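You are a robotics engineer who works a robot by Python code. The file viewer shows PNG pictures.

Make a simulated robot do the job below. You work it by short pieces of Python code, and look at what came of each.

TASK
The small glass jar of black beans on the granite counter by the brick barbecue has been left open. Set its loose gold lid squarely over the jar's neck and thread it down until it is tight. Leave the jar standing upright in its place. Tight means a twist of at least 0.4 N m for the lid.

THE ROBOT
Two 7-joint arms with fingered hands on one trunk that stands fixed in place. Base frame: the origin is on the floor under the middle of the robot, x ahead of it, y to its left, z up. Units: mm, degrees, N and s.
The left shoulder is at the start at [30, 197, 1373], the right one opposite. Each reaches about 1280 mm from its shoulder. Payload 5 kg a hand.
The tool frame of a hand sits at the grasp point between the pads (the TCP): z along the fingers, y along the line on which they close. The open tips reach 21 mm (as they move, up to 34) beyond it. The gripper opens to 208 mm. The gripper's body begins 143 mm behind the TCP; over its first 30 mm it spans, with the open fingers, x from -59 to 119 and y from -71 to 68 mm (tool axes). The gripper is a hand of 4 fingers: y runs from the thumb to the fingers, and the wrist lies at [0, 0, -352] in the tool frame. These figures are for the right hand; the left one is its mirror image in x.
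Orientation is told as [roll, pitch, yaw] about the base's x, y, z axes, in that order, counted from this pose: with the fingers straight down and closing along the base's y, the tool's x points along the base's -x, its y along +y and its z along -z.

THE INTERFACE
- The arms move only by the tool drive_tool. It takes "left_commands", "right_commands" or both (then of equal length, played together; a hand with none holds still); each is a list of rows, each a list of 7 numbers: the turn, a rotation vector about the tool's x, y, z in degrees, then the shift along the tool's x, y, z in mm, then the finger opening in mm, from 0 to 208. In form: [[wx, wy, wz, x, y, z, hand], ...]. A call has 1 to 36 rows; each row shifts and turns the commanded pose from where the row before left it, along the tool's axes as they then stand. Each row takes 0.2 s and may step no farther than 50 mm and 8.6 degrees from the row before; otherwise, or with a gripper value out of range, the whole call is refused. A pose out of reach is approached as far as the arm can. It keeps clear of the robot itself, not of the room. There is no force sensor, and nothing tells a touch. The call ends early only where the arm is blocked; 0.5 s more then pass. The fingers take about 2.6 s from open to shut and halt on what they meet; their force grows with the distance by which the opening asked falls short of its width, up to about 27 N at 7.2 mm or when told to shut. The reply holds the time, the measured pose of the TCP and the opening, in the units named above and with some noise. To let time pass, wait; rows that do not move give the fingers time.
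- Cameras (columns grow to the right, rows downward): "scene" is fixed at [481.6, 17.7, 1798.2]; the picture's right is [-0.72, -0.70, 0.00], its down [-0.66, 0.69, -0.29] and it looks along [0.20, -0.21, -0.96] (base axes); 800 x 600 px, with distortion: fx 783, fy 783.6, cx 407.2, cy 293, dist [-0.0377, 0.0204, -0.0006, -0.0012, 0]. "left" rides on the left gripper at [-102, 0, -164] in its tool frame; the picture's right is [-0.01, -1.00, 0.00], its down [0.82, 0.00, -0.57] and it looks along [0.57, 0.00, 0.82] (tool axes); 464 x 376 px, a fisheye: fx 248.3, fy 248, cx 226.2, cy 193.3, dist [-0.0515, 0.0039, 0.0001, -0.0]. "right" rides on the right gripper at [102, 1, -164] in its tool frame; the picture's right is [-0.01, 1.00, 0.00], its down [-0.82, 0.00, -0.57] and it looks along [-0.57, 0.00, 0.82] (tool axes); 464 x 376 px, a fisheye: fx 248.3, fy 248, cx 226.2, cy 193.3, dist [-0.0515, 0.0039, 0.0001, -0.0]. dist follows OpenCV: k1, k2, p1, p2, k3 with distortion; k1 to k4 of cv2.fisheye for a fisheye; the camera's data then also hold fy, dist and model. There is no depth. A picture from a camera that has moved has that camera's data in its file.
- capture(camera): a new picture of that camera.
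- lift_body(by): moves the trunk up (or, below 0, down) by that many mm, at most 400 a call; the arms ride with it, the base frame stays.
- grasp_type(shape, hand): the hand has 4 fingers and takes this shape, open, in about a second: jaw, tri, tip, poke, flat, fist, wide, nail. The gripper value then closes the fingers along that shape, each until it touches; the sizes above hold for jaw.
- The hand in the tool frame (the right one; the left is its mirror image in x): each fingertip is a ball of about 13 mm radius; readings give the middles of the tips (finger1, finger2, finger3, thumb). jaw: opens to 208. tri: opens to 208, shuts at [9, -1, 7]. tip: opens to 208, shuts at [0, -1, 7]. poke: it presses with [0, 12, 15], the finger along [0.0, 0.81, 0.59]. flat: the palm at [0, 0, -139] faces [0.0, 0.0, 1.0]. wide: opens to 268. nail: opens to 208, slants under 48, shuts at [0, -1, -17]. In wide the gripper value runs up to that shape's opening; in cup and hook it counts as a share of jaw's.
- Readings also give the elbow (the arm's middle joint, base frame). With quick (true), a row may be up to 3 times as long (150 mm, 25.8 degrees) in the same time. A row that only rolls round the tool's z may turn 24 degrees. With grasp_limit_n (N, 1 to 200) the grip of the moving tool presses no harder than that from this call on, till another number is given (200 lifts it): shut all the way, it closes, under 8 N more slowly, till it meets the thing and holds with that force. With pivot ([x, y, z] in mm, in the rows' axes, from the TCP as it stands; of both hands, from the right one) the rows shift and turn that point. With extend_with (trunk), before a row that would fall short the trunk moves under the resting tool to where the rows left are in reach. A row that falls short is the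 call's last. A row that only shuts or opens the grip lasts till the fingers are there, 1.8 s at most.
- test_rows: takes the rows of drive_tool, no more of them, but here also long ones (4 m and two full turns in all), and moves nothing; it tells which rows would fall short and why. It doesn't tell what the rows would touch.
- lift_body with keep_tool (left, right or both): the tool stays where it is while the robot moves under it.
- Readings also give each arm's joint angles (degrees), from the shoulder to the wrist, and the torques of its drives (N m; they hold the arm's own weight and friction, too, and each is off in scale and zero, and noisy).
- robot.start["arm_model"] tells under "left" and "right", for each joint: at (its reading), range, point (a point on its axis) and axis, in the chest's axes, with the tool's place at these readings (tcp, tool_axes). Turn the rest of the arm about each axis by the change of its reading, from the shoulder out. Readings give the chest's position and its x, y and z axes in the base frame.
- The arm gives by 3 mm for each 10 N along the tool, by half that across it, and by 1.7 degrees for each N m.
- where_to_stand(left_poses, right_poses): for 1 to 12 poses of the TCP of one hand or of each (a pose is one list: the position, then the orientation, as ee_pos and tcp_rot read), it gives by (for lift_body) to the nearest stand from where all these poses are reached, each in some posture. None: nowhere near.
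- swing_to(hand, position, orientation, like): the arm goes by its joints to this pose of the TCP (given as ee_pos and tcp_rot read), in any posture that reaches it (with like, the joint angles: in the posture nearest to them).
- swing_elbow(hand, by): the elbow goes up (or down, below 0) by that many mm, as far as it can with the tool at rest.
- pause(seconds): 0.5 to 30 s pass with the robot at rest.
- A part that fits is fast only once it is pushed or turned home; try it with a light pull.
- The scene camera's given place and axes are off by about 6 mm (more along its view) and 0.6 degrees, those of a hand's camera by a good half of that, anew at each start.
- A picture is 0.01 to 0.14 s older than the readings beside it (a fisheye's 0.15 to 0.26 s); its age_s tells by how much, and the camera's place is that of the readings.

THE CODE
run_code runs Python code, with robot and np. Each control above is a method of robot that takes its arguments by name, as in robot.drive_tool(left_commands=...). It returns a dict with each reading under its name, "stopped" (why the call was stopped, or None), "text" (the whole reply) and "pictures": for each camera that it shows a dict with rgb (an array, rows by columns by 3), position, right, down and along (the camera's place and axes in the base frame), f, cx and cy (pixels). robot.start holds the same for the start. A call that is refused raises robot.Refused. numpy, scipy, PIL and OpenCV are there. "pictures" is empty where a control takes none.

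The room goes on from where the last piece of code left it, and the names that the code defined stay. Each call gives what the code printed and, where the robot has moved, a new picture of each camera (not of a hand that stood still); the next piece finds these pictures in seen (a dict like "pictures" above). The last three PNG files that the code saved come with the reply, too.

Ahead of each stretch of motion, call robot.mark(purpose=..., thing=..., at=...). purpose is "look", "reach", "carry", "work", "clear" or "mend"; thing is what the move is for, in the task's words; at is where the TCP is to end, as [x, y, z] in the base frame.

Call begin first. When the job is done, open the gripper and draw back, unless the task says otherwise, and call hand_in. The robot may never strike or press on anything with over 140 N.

Request:
begin()

```text
The code runs in /workdir/runs/start0.
time: 0.0
left_ee_pos: [536.7, 131.2, 1180.8]
left_tcp_rot: [0.0, 0.1, 0.0]
left_opening: 207.9
left_shape: jaw
left_fingertips: [[-36.8, 117.1, 7.7], [0.1, 116.3, 8.1], [36.6, 117.3, 7.3], [0.2, -119.6, 5.8]]
left_joint angles: [-17.5, 18.9, -5.0, 120.5, -24.6, 47.8, 120.5]
left_joint torques: [-12.52, -27.96, 6.44, -15.37, -0.26, 0.39, 0.11]
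left_elbow: [219.0, 295.0, 1805.6]
right_ee_pos: [605.7, -386.7, 1173.8]
right_tcp_rot: [0.1, 0.0, 0.1]
right_opening: 207.7
right_shape: jaw
right_fingertips: [[37.7, 115.8, 8.7], [-0.1, 115.5, 8.9], [-37.7, 115.8, 9.6], [0.1, -118.9, 6.0]]
right_joint angles: [6.3, 19.7, -7.2, 106.3, -22.0, 51.5, -89.7]
right_joint torques: [-16.77, -27.0, 10.34, -12.41, 0.12, 0.42, -0.19]
right_elbow: [230.6, -368.8, 1777.0]
trunk travel left (down, up): [-225.0, 265.0]
chest position: [3.8, -1.3, 1372.0]
chest axes: [[1.0, 0.0004, -0.0033], [-0.0004, 1.0, 0.0007], [0.0033, -0.0007, 1.0]]
at 0 s; pictures: scene, right, left
```

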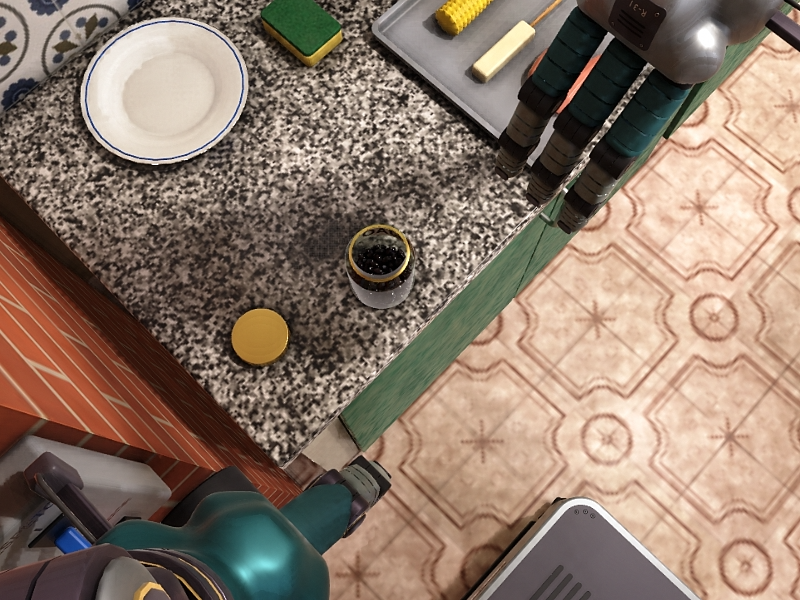

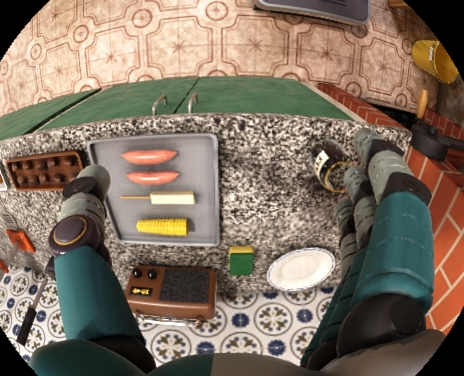

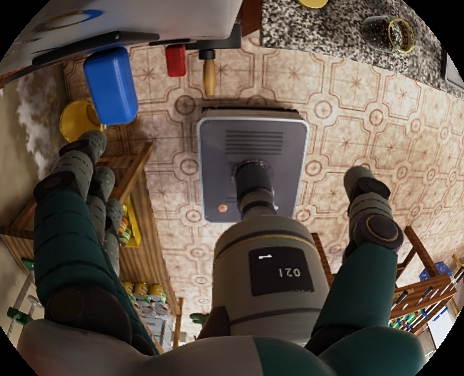

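```python
import numpy as np, cv2
from PIL import Image
S=robot.start
print(S.keys())
for k,p in S['pictures'].items():
    print(k,{a:b for a,b in p.items() if a!='rgb'})
print(S['arm_model'])
print(S['text'])
def crop(p,x0,y0,x1,y1,s,name):
    im=Image.fromarray(p['rgb']).crop((x0,y0,x1,y1)).resize(((x1-x0)*s,(y1-y0)*s),Image.BICUBIC)
    im.save(name)
P0=S['pictures']
crop(P0['scene'],220,200,440,380,5,'a.png')
crop(P0['right'],290,110,410,220,8,'b.png')
crop(P0['left'],280,0,464,100,6,'c.png')
```

```text
dict_keys(['stopped', 'text', 'time', 'left_ee_pos', 'left_tcp_rot', 'left_opening', 'left_shape', 'left_fingertips', 'left_joint angles', 'left_joint torques', 'left_elbow', 'right_ee_pos', 'right_tcp_rot', 'right_opening', 'right_shape', 'right_fingertips', 'right_joint angles', 'right_joint torques', 'right_elbow', 'trunk travel left (down, up)', 'chest position', 'chest axes', 'pictures', 'arm_model'])
scene {'position': array([ 481.6,   17.7, 1798.2]), 'right': array([-0.7188, -0.6952,  0.    ]), 'down': array([-0.6648,  0.6874, -0.2925]), 'along': array([ 0.2034, -0.2103, -0.9563]), 'f': 783.0, 'cx': 407.2, 'cy': 293.0, 'fy': 783.6, 'dist': array([-0.0377,  0.0204, -0.0006, -0.0012,  0.    ]), 'model': 'radial', 'age_s': 0.05}
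right {'position': array([ 503.9, -386.8, 1337. ]), 'right': array([0.0039, 1.    , 0.0036]), 'down': array([ 0.8211, -0.0052,  0.5707]), 'along': array([ 5.707e-01,  7.000e-04, -8.211e-01]), 'f': 248.3, 'cx': 226.2, 'cy': 193.3, 'fy': 248.0, 'dist': array([-0.0515,  0.0039,  0.0001, -0.    ]), 'model': 'fisheye', 'age_s': 0.255}
left {'position': array([ 640.9,  129.7, 1345.6]), 'right': array([ 0.0045, -1.    , -0.001 ]), 'down': array([-0.8196, -0.0043,  0.573 ]), 'along': array([-0.573 , -0.0017, -0.8196]), 'f': 248.3, 'cx': 226.2, 'cy': 193.3, 'fy': 248.0, 'dist': array([-0.0515,  0.0039,  0.0001, -0.    ]), 'model': 'fisheye', 'age_s': 0.172}
{'left': {'at': [-17.55, 18.91, -4.99, 120.51, -24.59, 47.8, 120.54], 'range': [[-129.0, 129.0], [-84.0, 118.0], [-147.0, 147.0], [2.0, 147.0], [-164.0, 164.0], [-115.0, 115.0], [-172.0, 172.0]], 'point': [[26.0, 136.7, -165.5], [25.4, 197.8, 1.7], [69.3, 231.3, 134.1], [211.7, 296.5, 433.3], [334.0, 245.4, 368.2], [526.8, 132.2, 167.6], [527.2, 132.2, 97.6]], 'axis': [[-0.0031, 0.3436, 0.9391], [0.3026, 0.8954, -0.3266], [-0.306, -0.2332, -0.923], [0.2229, 0.925, -0.3076], [-0.6421, 0.3768, 0.6677], [0.5079, 0.8614, 0.0023], [-0.0058, 0.0007, 1.0]], 'slides': [False, False, False, False, False, False, False], 'tcp': [528.9, 132.0, -184.5], 'tool_axes': [[-1.0, -0.0004, -0.0058], [-0.0004, 1.0, -0.0007], [0.0058, -0.0007, -1.0]]}, 'right': {'at': [6.35, 19.69, -7.2, 106.31, -21.97, 51.46, -89.7], 'range': [[-129.0, 129.0], [-84.0, 118.0], [-147.0, 147.0], [2.0, 147.0], [-164.0, 164.0], [-115.0, 115.0], [-172.0, 172.0]], 'point': [[26.0, -135.0, -165.3], [25.4, -195.9, 1.9], [73.0, -247.2, 127.2], [223.7, -371.1, 402.9], [359.5, -386.4, 346.9], [595.5, -385.1, 161.2], [595.9, -385.1, 91.2]], 'axis': [[0.0031, 0.3422, -0.9396],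 [0.1095, 0.9338, 0.3405], [0.3319, -0.3572, 0.8731], [0.226, 0.9287, 0.2941], [0.7858, 0.0046, -0.6185], [-0.0058, 1.0, 0.0001], [0.0058, 0.0001, -1.0]], 'slides': [False, False, False, False, False, False, False], 'tcp': [597.5, -385.0, -191.0], 'tool_axes': [[-1.0, -0.0006, -0.0058], [-0.0006, 1.0, 0.0001], [0.0058, 0.0001, -1.0]]}}
time: 0.0
left_ee_pos: [536.7, 131.2, 1180.8]
left_tcp_rot: [0.0, 0.1, 0.0]
left_opening: 207.9
left_shape: jaw
left_fingertips: [[-36.8, 117.1, 7.7], [0.1, 116.3, 8.1], [36.6, 117.3, 7.3], [0.2, -119.6, 5.8]]
left_joint angles: [-17.5, 18.9, -5.0, 120.5, -24.6, 47.8, 120.5]
left_joint torques: [-12.52, -27.96, 6.44, -15.37, -0.26, 0.39, 0.11]
left_elbow: [219.0, 295.0, 1805.6]
right_ee_pos: [605.7, -386.7, 1173.8]
right_tcp_rot: [0.1, 0.0, 0.1]
right_opening: 207.7
right_shape: jaw
right_fingertips: [[37.7, 115.8, 8.7], [-0.1, 115.5, 8.9], [-37.7, 115.8, 9.6], [0.1, -118.9, 6.0]]
right_joint angles: [6.3, 19.7, -7.2, 106.3, -22.0, 51.5, -89.7]
right_joint torques: [-16.77, -27.0, 10.34, -12.41, 0.12, 0.42, -0.19]
right_elbow: [230.6, -368.8, 1777.0]
trunk travel left (down, up): [-225.0, 265.0]
chest position: [3.8, -1.3, 1372.0]
chest axes: [[1.0, 0.0004, -0.0033], [-0.0004, 1.0, 0.0007], [0.0033, -0.0007, 1.0]]
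at 0 s; pictures: a.png, b.png, c.png
```

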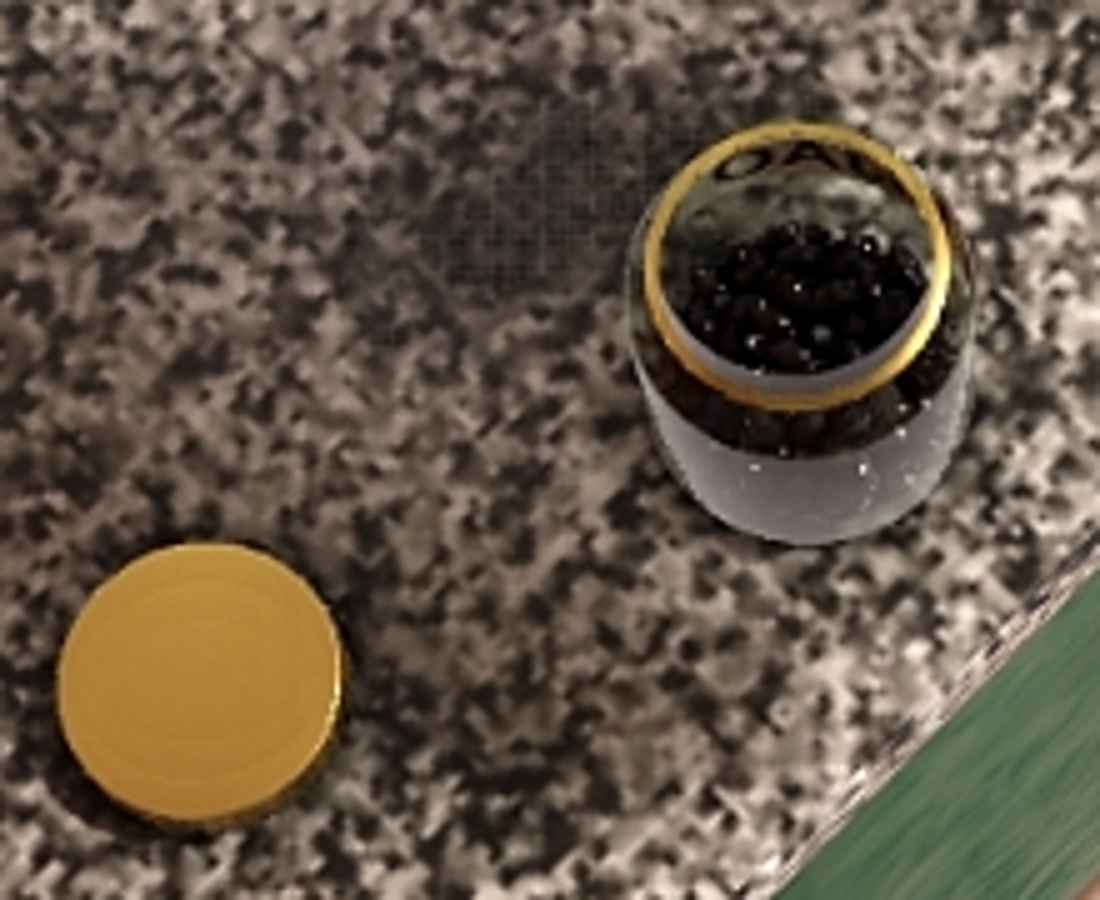

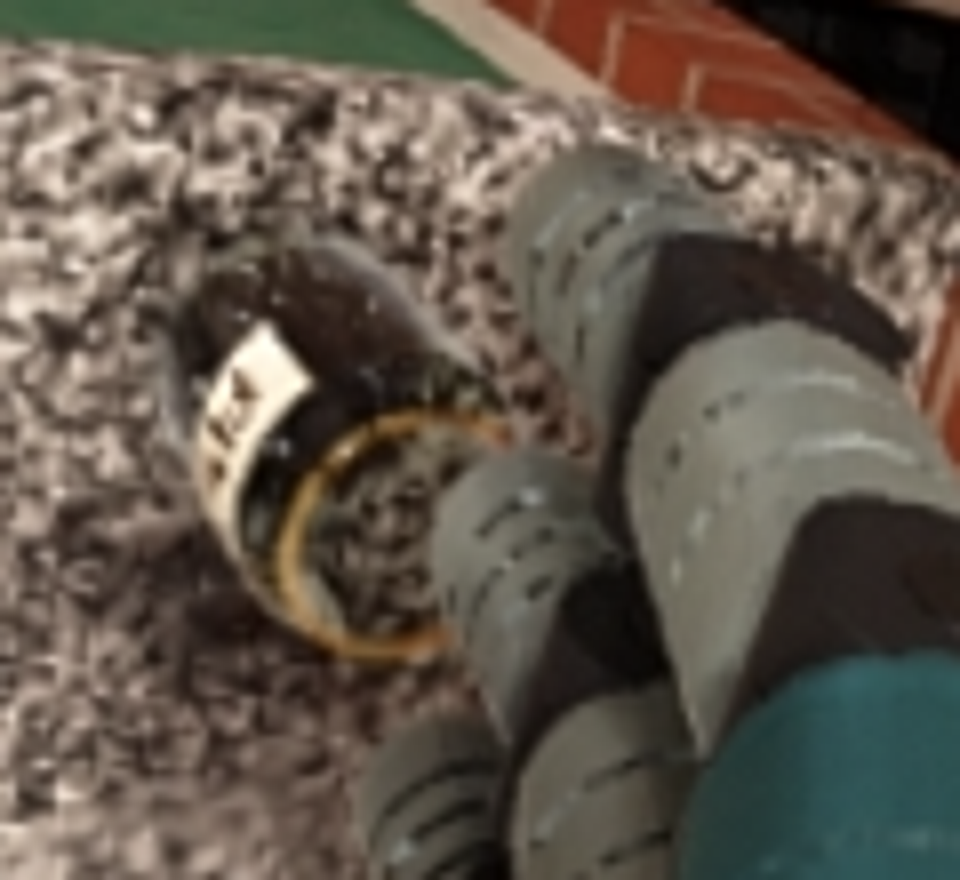

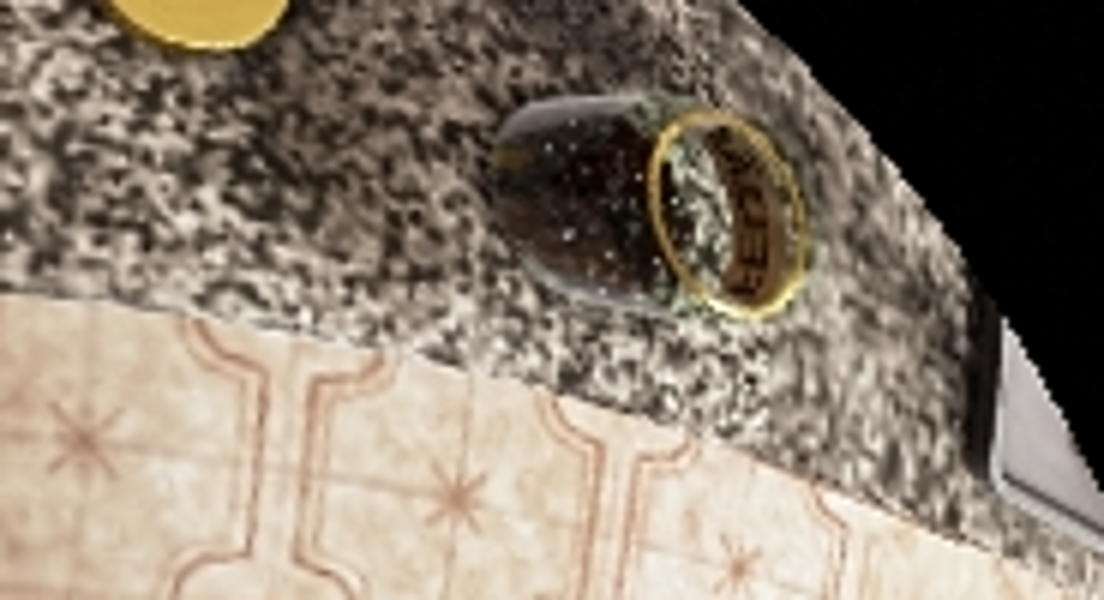

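```python
from scipy.optimize import least_squares
from scipy.spatial.transform import Rotation as Rot
def camR(p): 
    R=np.array([p['right'],p['down'],p['along']],float)
    u,s,vt=np.linalg.svd(R); return u@vt
def K(p): return np.array([[p['f'],0,p['cx']],[0,p['fy'],p['cy']],[0,0,1.]])
def proj(p,X):
    X=np.atleast_2d(np.array(X,float)); c=(X-p['position'])@camR(p).T
    if p['model']=='fisheye':
        r=np.hypot(c[:,0],c[:,1]); th=np.arctan2(r,c[:,2]); k=p['dist']
        td=th*(1+k[0]*th**2+k[1]*th**4+k[2]*th**6+k[3]*th**8)
        s=td/np.maximum(r,1e-9)
        return np.c_[p['f']*c[:,0]*s+p['cx'],p['fy']*c[:,1]*s+p['cy']]
    return cv2.projectPoints(c,np.zeros(3),np.zeros(3),K(p),np.array(p['dist'],float))[0][:,0]
def ray(p,uv):
    uv=np.atleast_2d(np.array(uv,float))
    if p['model']=='fisheye':
        x=(uv[:,0]-p['cx'])/p['f']; y=(uv[:,1]-p['cy'])/p['fy']; td=np.hypot(x,y); th=td.copy(); k=p['dist']
        for i in range(20): th=td/(1+k[0]*th**2+k[1]*th**4+k[2]*th**6+k[3]*th**8)
        d=np.c_[np.sin(th)*x/np.maximum(td,1e-9),np.sin(th)*y/np.maximum(td,1e-9),np.cos(th)]
    else:
        n=cv2.undistortPoints(uv[:,None,:],K(p),np.array(p['dist'],float))[:,0]
        d=np.c_[n,np.ones(len(n))]; d/=np.linalg.norm(d,axis=1)[:,None]
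    return d@camR(p)
def onz(p,uv,z):
    d=ray(p,uv); t=(z-p['position'][2])/d[:,2]; return p['position']+d*t[:,None]
def tri(obs):
    A=np.zeros((3,3));b=np.zeros(3)
    for p,uv in obs:
        d=ray(p,uv)[0]; M=np.eye(3)-np.outer(d,d); A+=M;b+=M@p['position']
    X=np.linalg.solve(A,b); return X,[np.round(proj(p,X)[0]-uv,1) for p,uv in obs]
def uc(x0,y0,s,pts): return (np.array(pts,float)+.5)/s-.5+[x0,y0]
def fitc(X):
    A=np.c_[2*X[:,:2],np.ones(len(X))]; s=np.linalg.lstsq(A,(X[:,:2]**2).sum(1),rcond=None)[0]
    r=np.sqrt(s[2]+s[0]**2+s[1]**2); return s[:2],r,np.std(np.linalg.norm(X[:,:2]-s[:2],axis=1))
rs=uc(220,200,5,[(797,130),(880,155),(930,210),(943,270),(915,345),(860,389),(790,402),(720,382),(668,325),(652,260),(675,195),(730,147)])
rr=uc(290,110,8,[(430,420),(370,432),(315,485),(287,560),(305,620),(370,650),(430,643),(490,430)])
rl=uc(280,0,6,[(705,115),(665,140),(654,185),(670,245),(710,295),(755,313),(795,285),(802,230),(780,165),(745,128)])
for z in range(940,1060,10):
    print(z,[ (np.round(c,1),round(r,1),round(e,2)) for c,r,e in [fitc(onz(P0[k],u,z)) for k,u in (('scene',rs),('right',rr),('left',rl))]])
# counter edge
es=[(285,468),(400,357),(470,286),(545,205)]
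el=uc(280,0,6,[(0,293),(200,318),(400,362),(600,412),(800,478)])
er=[(150,116),(230,113),(290,115),(330,117)]
for z in range(860,960,10):
    print(z,onz(P0['scene'],es,z)[:,0].round(),onz(P0['left'],el,z)[:,0].round(),onz(P0['right'],er,z)[:,0].round())
crop(P0['right'],0,0,464,376,3,'a.png')
crop(P0['left'],0,0,464,376,3,'b.png')
crop(P0['scene'],0,0,800,600,2,'c.png')
```

```text
940 [(array([ 721.8, -183.6]), np.float64(33.7), np.float64(0.17)), (array([ 740.6, -153.2]), np.float64(35.1), np.float64(0.52)), (array([ 722.7, -199.9]), np.float64(34.2), np.float64(0.6))]
950 [(array([ 719. , -181.3]), np.float64(33.3), np.float64(0.17)), (array([ 734.6, -159. ]), np.float64(34.3), np.float64(0.51)), (array([ 720.7, -191.8]), np.float64(33.4), np.float64(0.58))]
960 [(array([ 716.2, -179. ]), np.float64(32.9), np.float64(0.16)), (array([ 728.6, -164.9]), np.float64(33.4), np.float64(0.5)), (array([ 718.7, -183.6]), np.float64(32.6), np.float64(0.57))]
970 [(array([ 713.4, -176.6]), np.float64(32.5), np.float64(0.16)), (array([ 722.7, -170.8]), np.float64(32.5), np.float64(0.48)), (array([ 716.7, -175.5]), np.float64(31.7), np.float64(0.55))]
980 [(array([ 710.6, -174.3]), np.float64(32.1), np.float64(0.16)), (array([ 716.7, -176.7]), np.float64(31.6), np.float64(0.47)), (array([ 714.6, -167.4]), np.float64(30.9), np.float64(0.54))]
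990 [(array([ 707.8, -171.9]), np.float64(31.7), np.float64(0.16)), (array([ 710.8, -182.6]), np.float64(30.7), np.float64(0.46)), (array([ 712.6, -159.3]), np.float64(30.0), np.float64(0.52))]
1000 [(array([ 705. , -169.6]), np.float64(31.3), np.float64(0.16)), (array([ 704.8, -188.5]), np.float64(29.8), np.float64(0.44)), (array([ 710.6, -151.1]), np.float64(29.2), np.float64(0.51))]
1010 [(array([ 702.2, -167.2]), np.float64(30.9), np.float64(0.15)), (array([ 698.8, -194.3]), np.float64(28.9), np.float64(0.43)), (array([ 708.6, -143. ]), np.float64(28.3), np.float64(0.49))]
1020 [(array([ 699.4, -164.9]), np.float64(30.5), np.float64(0.15)), (array([ 692.9, -200.2]), np.float64(28.1), np.float64(0.42)), (array([ 706.6, -134.9]), np.float64(27.5), np.float64(0.48))]
1030 [(array([ 696.6, -162.5]), np.float64(30.1), np.float64(0.15)), (array([ 686.9, -206.1]), np.float64(27.2), np.float64(0.41)), (array([ 704.6, -126.8]), np.float64(26.6), np.float64(0.46))]
1040 [(array([ 693.8, -160.2]), np.float64(29.7), np.float64(0.15)), (array([ 681., -212.]), np.float64(26.3), np.float64(0.39)), (array([ 702.5, -118.6]), np.float64(25.8), np.float64(0.45))]
1050 [(array([ 691. , -157.8]), np.float64(29.4), np.float64(0.15)), (array([ 675. , -217.9]), np.float64(25.4), np.float64(0.38)), (array([ 700.5, -110.5]), np.float64(25.0), np.float64(0.43))]
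860 [635. 631. 631. 635.] [639. 639. 637. 638. 638.] [641. 642. 643. 640.]
870 [633. 629. 629. 634.] [639. 639. 637. 638. 638.] [639. 639. 640. 637.]
880 [632. 627. 628. 632.] [639. 639. 637. 638. 638.] [636. 636. 637. 634.]
890 [630. 626. 626. 630.] [639. 639. 637. 638. 638.] [633. 633. 634. 631.]
900 [628. 624. 624. 629.] [639. 639. 637. 638. 638.] [630. 630. 631. 629.]
910 [627. 623. 623. 627.] [639. 639. 637. 638. 638.] [627. 628. 628. 626.]
920 [625. 621. 621. 626.] [639. 639. 637. 638. 638.] [624. 625. 625. 623.]
930 [623. 619. 620. 624.] [639. 639. 638. 638. 638.] [621. 622. 622. 620.]
940 [622. 618. 618. 622.] [639. 639. 638. 638. 638.] [618. 619. 619. 617.]
950 [620. 616. 616. 621.] [639. 639. 638. 638. 638.] [616. 616. 616. 614.]
at 0 s; pictures: a.png, b.png, c.png
```

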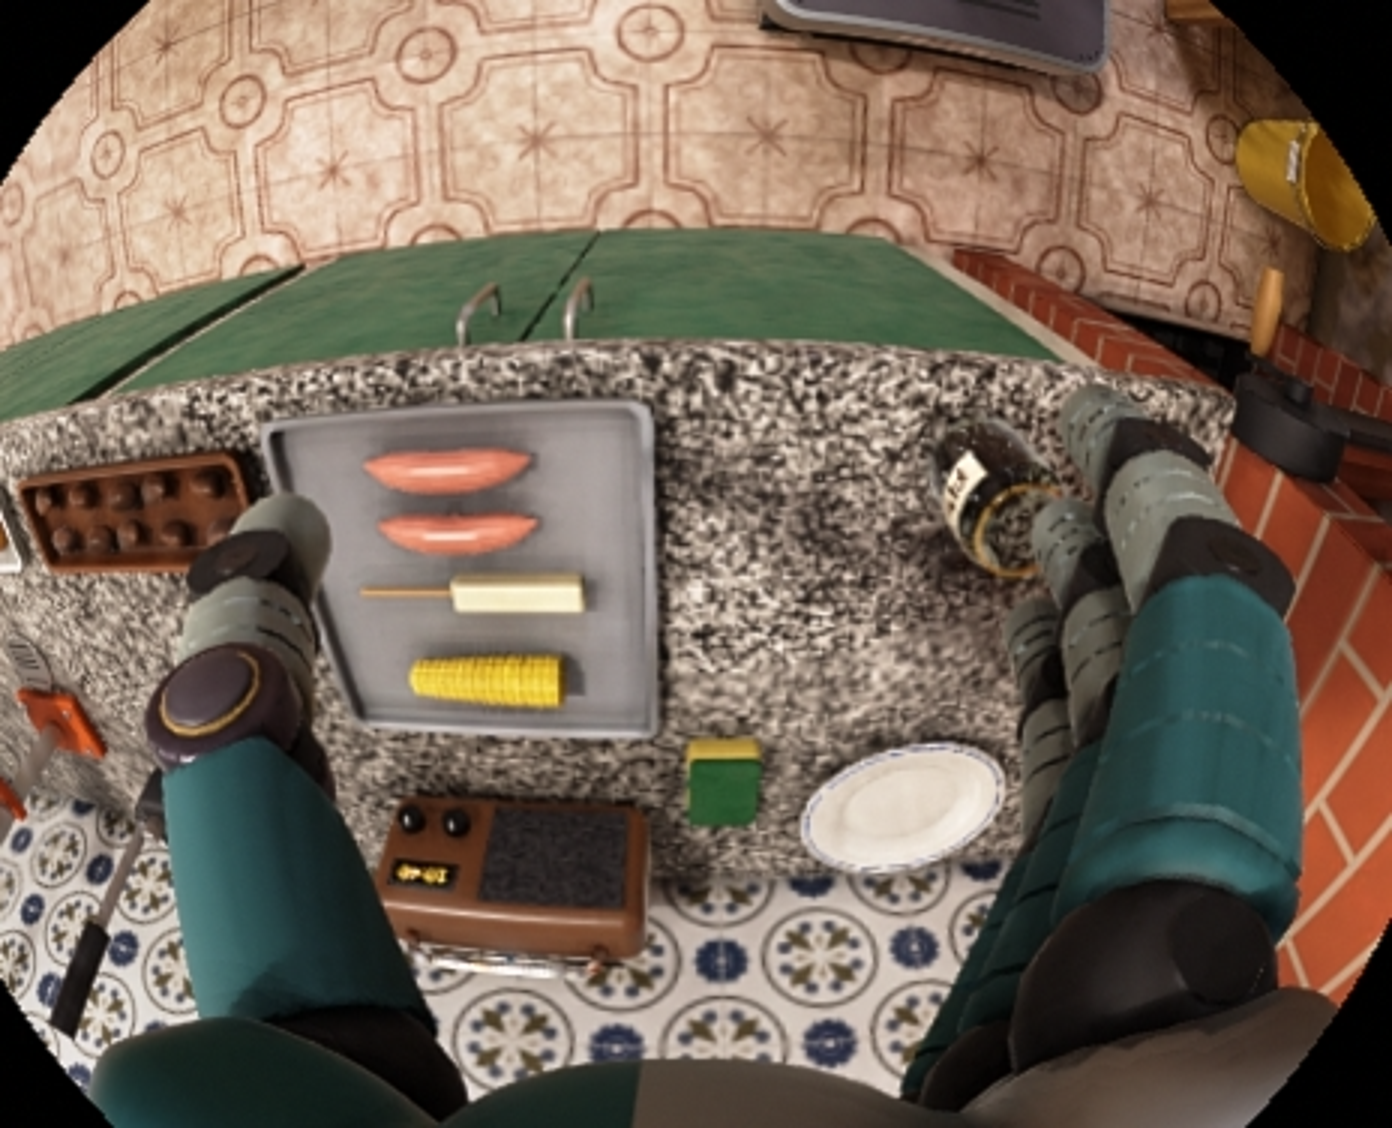

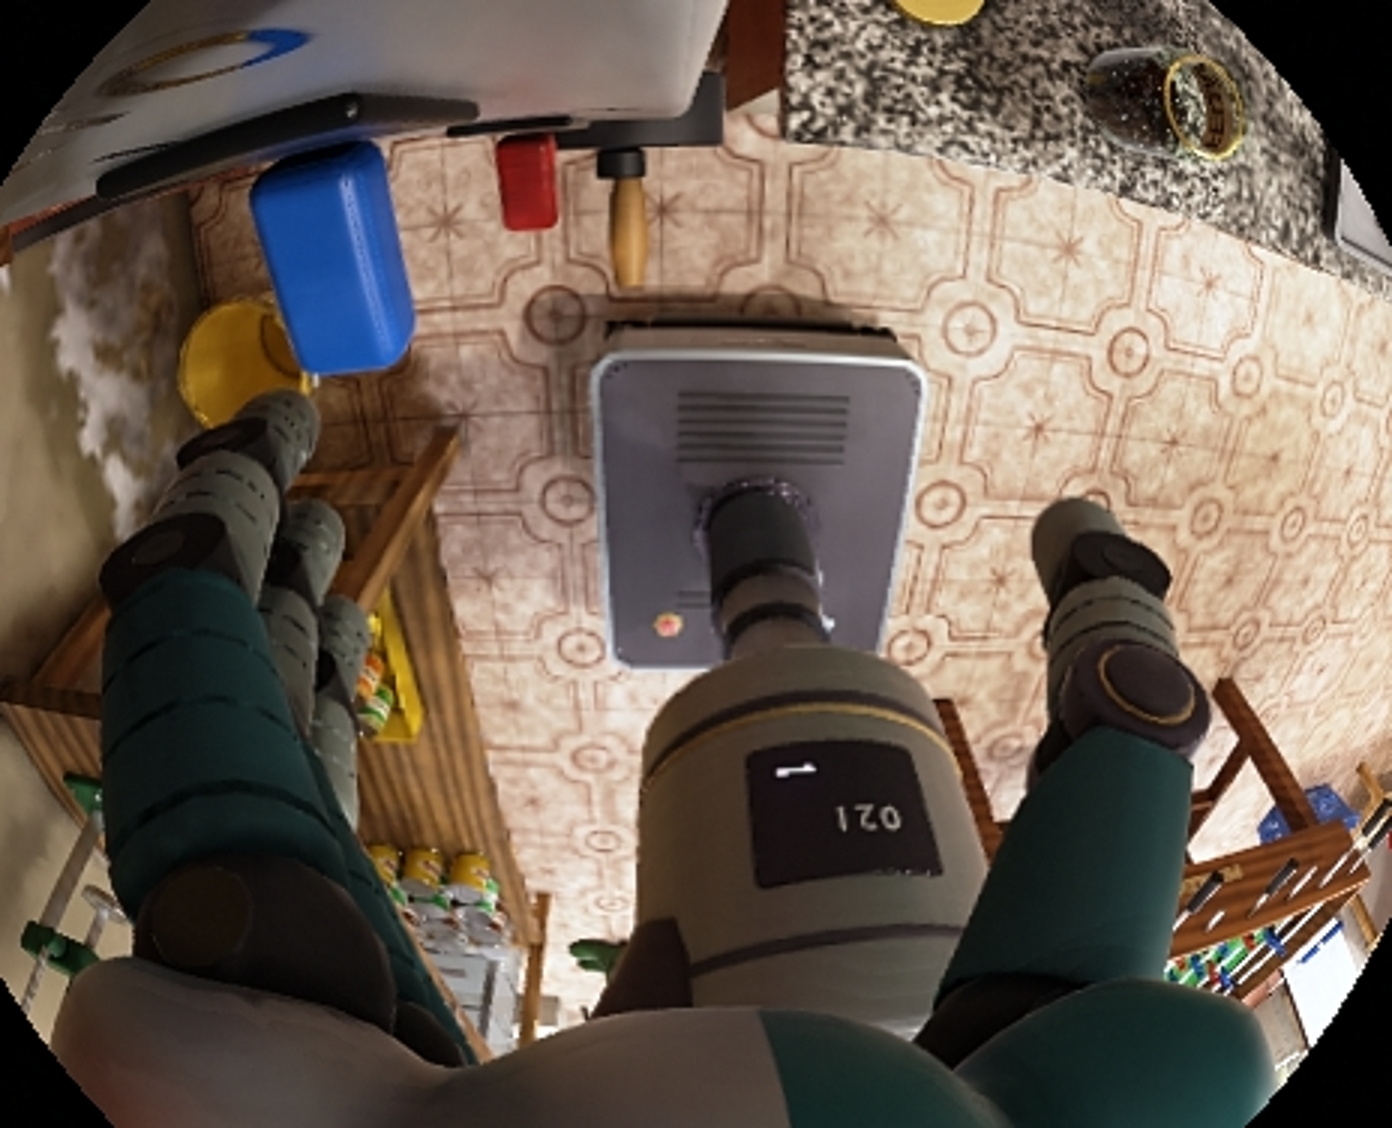

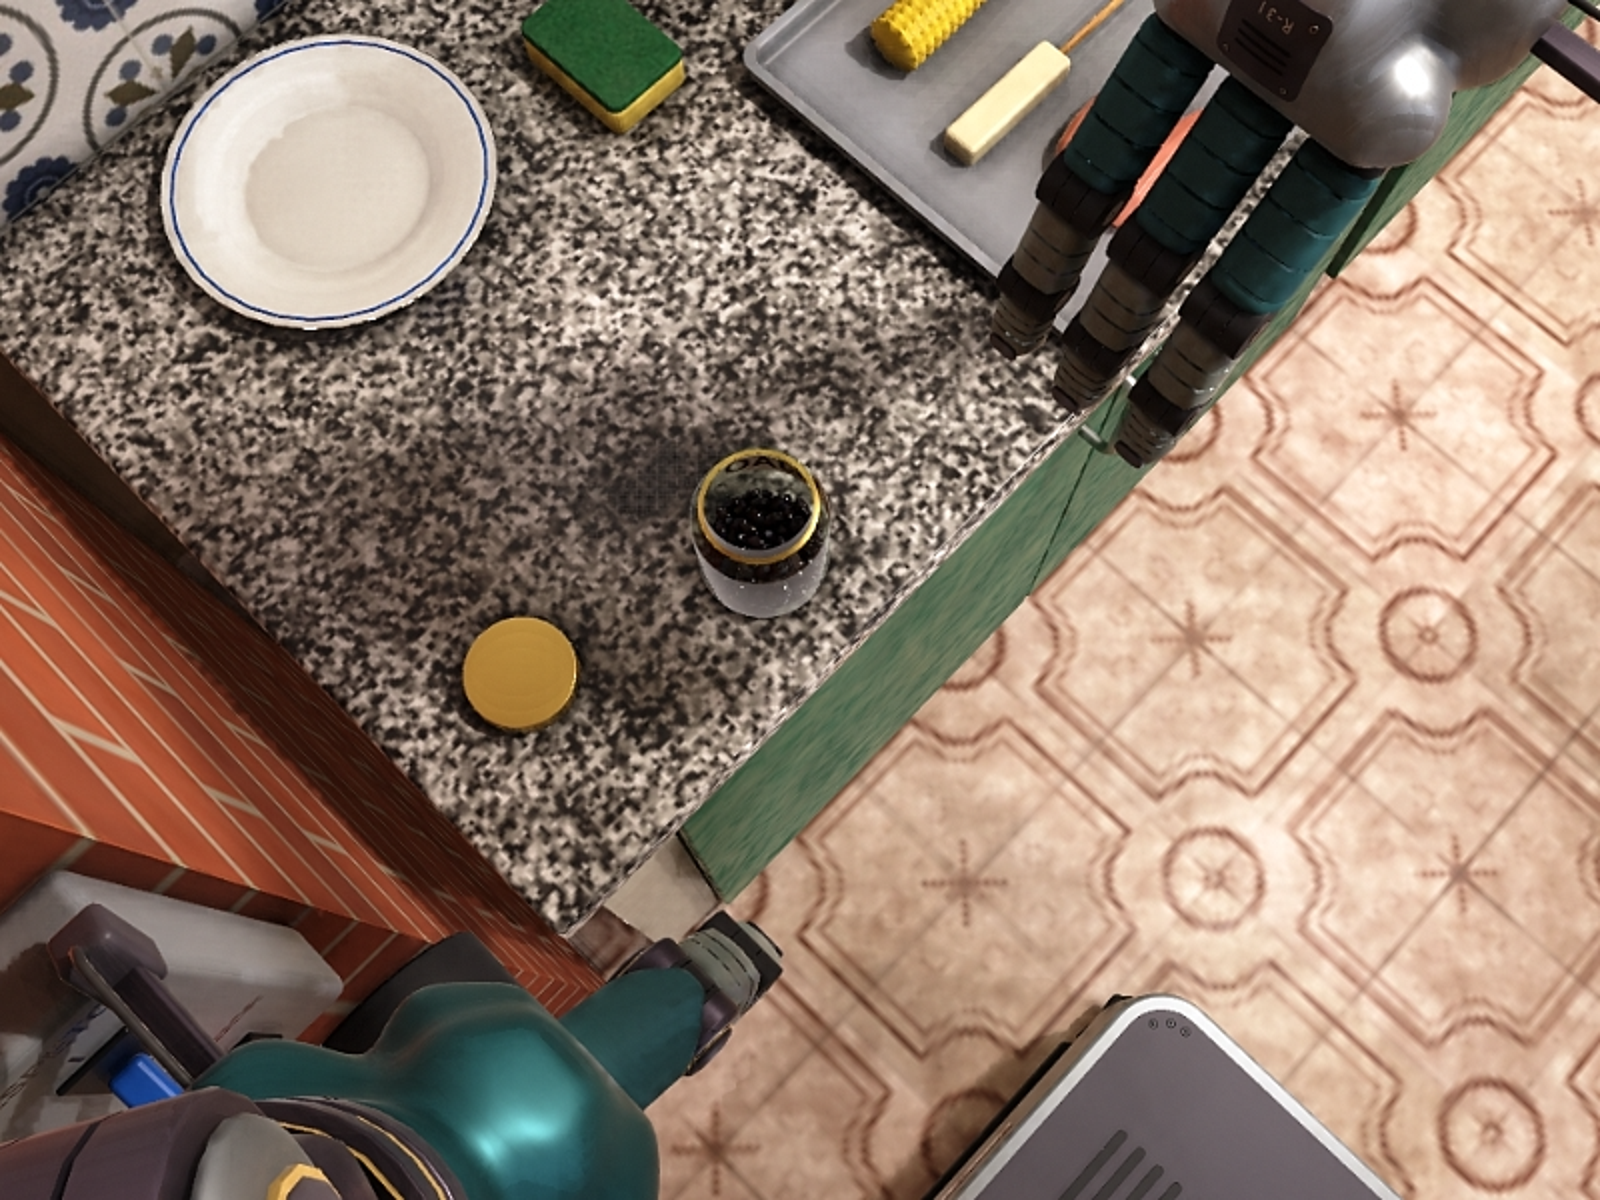

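```python
def ortho(p,z,x0,x1,y0,y1,res=1.0):
    xs=np.arange(x1,x0,-res); ys=np.arange(y1,y0,-res)
    Y,X=np.meshgrid(ys,xs)
    uv=proj(p,np.c_[X.ravel(),Y.ravel(),np.full(X.size,z)]).reshape(*X.shape,2).astype(np.float32)
    return cv2.remap(p['rgb'],uv[...,0],uv[...,1],cv2.INTER_CUBIC)
def match(pa,pb,z,box,m=25,bl=2.5):
    x0,x1,y0,y1=box
    def f(i):
        g=cv2.cvtColor(i,cv2.COLOR_RGB2GRAY).astype(np.float32); return cv2.GaussianBlur(g,(0,0),bl)-cv2.GaussianBlur(g,(0,0),10)
    A=f(ortho(pa,z,x0-m,x1+m,y0-m,y1+m)); B=f(ortho(pb,z,x0,x1,y0,y1))
    r=cv2.matchTemplate(A,B,cv2.TM_CCOEFF_NORMED); _,mx,_,l=cv2.minMaxLoc(r)
    return round(mx,2),(m-l[1],m-l[0])
for z in range(840,900,10):
    print(z,'s-r',match(P0['scene'],P0['right'],z,(740,860,-340,-260)),'s-l',match(P0['scene'],P0['left'],z,(645,720,-110,10)),'r-l',match(P0['right'],P0['left'],z,(645,680,-330,-230)))
o=[ortho(P0[k],865,560,1160,-520,200) for k in ('scene','right','left')]
Image.fromarray(np.hstack(o)).save('a.png')
lid=uc(220,200,5,[(200,543),(270,560),(322,605),(341,670),(326,745),(275,800),(195,821),(120,800),(72,750),(58,680),(80,610),(130,562)])
ll=uc(280,0,6,[(110,0),(150,32),(200,47),(245,43),(275,22),(288,0)])
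for z in range(860,900,10): print(z,fitc(onz(P0['scene'],lid,z)),fitc(onz(P0['left'],ll,z)))
print(onz(P0['scene'],np.array([(565,935),(400,770),(200,560),(0,355)])/2,865))
```

```text
840 s-r (0.9, (-17, -25)) s-l (0.93, (2, 11)) r-l (0.39, (-15, -7))
850 s-r (0.92, (-15, -20)) s-l (0.95, (1, 8)) r-l (0.35, (-18, -17))
860 s-r (0.95, (-12, -15)) s-l (0.96, (0, 6)) r-l (0.94, (9, 23))
870 s-r (0.96, (-9, -10)) s-l (0.97, (-2, 3)) r-l (0.93, (7, 11))
880 s-r (0.95, (-6, -5)) s-l (0.96, (-3, 0)) r-l (0.92, (3, 0))
890 s-r (0.93, (-2, 1)) s-l (0.93, (-4, -4)) r-l (0.92, (0, -11))
860 (array([773.66684749, -22.32290048]), np.float64(35.32390441583184), np.float64(0.4042817028645829)) (array([775.31391564, -32.56225941]), np.float64(36.36203485759306), np.float64(0.1119487507731707))
870 (array([770.5537922 , -21.89630806]), np.float64(34.947397227425846), np.float64(0.39997258217762777)) (array([772.54591903, -29.2207796 ]), np.float64(35.613228538443046), np.float64(0.10964338111144685))
880 (array([767.44073691, -21.46971565]), np.float64(34.57089003902998), np.float64(0.39566346149064324)) (array([769.77792241, -25.87929979]), np.float64(34.86442221930637), np.float64(0.1073380114497599))
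890 (array([764.32768162, -21.04312323]), np.float64(34.19438285061372), np.float64(0.39135434080372544)) (array([767.0099258 , -22.53781999]), np.float64(34.11561590014002), np.float64(0.10503264178804404))
[[ 636.5448817    67.19125677  865.        ]
 [ 778.98522371   69.54276767  865.        ]
 [ 969.59074006   68.87227573  865.        ]
 [1175.30981941   70.77143747  865.        ]]
at 0 s; pictures: none, as the robot has not moved
```

View /workdir/runs/start0/a.png

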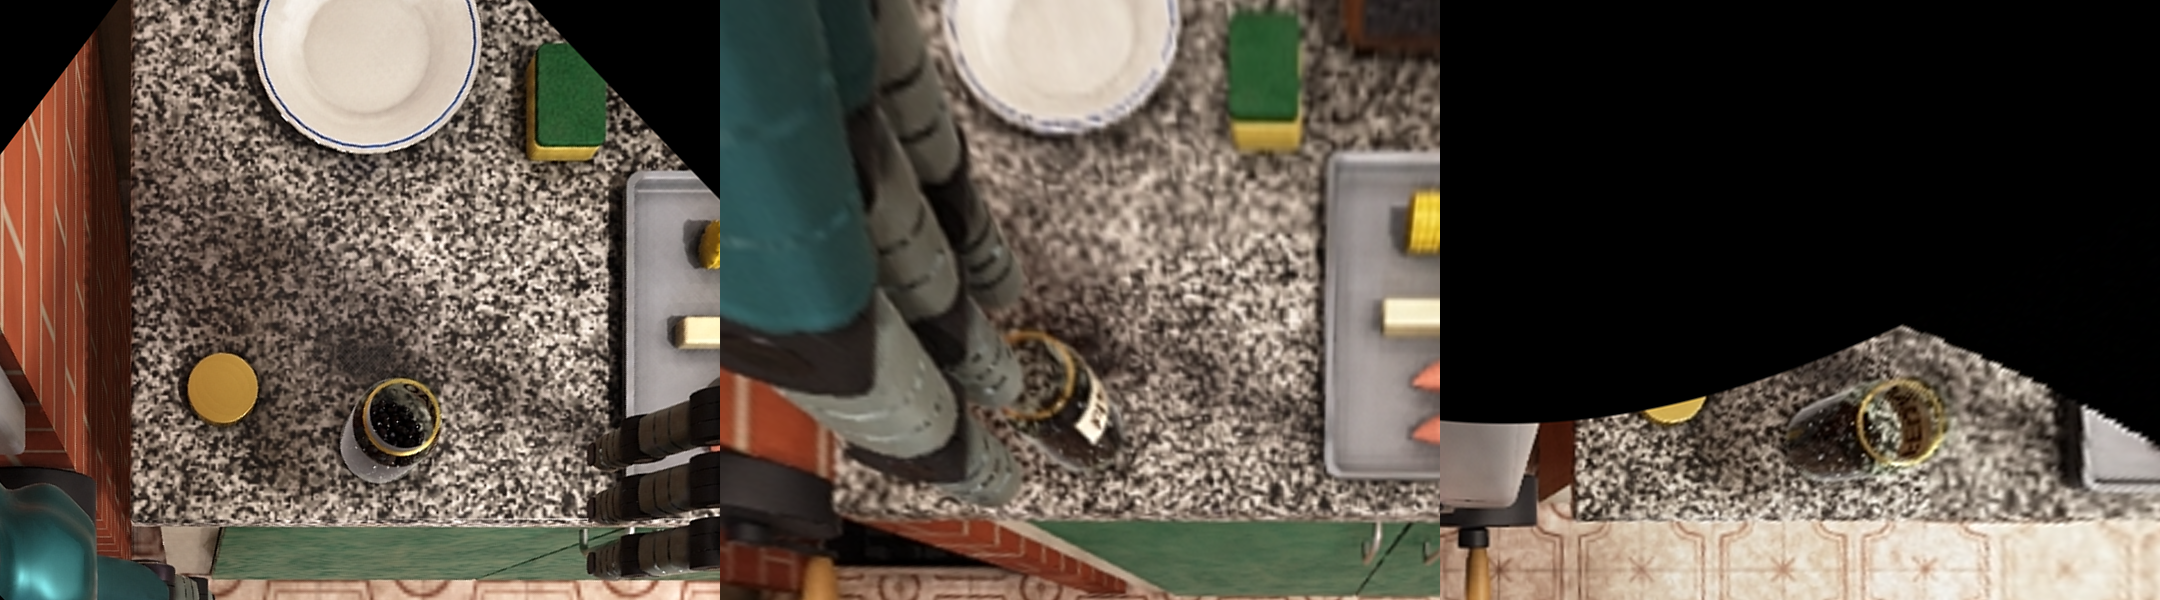

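```python
print('handle tip',tri([(P0['left'],np.array([628,283])/3),(P0['right'],np.array([1272,272])/3)]))
print('handle base',tri([(P0['left'],np.array([623,178])/3),(P0['right'],np.array([1262,352])/3)]))
crop(P0['scene'],0,300,400,600,3,'a.png')
crop(P0['right'],340,60,464,376,4,'b.png')
crop(P0['left'],0,0,290,140,5,'c.png')
def Rrpy(rpy): return Rot.from_euler('xyz',rpy,degrees=True).as_matrix()@np.diag([-1.,1,-1])
def rpyR(R): return Rot.from_matrix(R@np.diag([-1.,1,-1])).as_euler('xyz',degrees=True)
print(robot.where_to_stand(left_poses=[[716,-174,935,0,-85,-20]],right_poses=[[767,-22,900,0,0,90],[716,-174,980,0,0,90],[716,-174,980,0,0,-90]]))
```

```text
handle tip (array([528.97880562, 166.16907037, 802.04560335]), [array([ 0.3, -1. ]), array([ 0.4, -0.6])])
handle base (array([610.31189868, 168.45316655, 806.89495882]), [array([ 0.3, -1. ]), array([ 0.3, -0.6])])
{'stopped': None, 'text': 'by: 0.0', 'by': 0.0, 'pictures': {}}
at 0 s; pictures: scene, a.png, b.png, c.png
```

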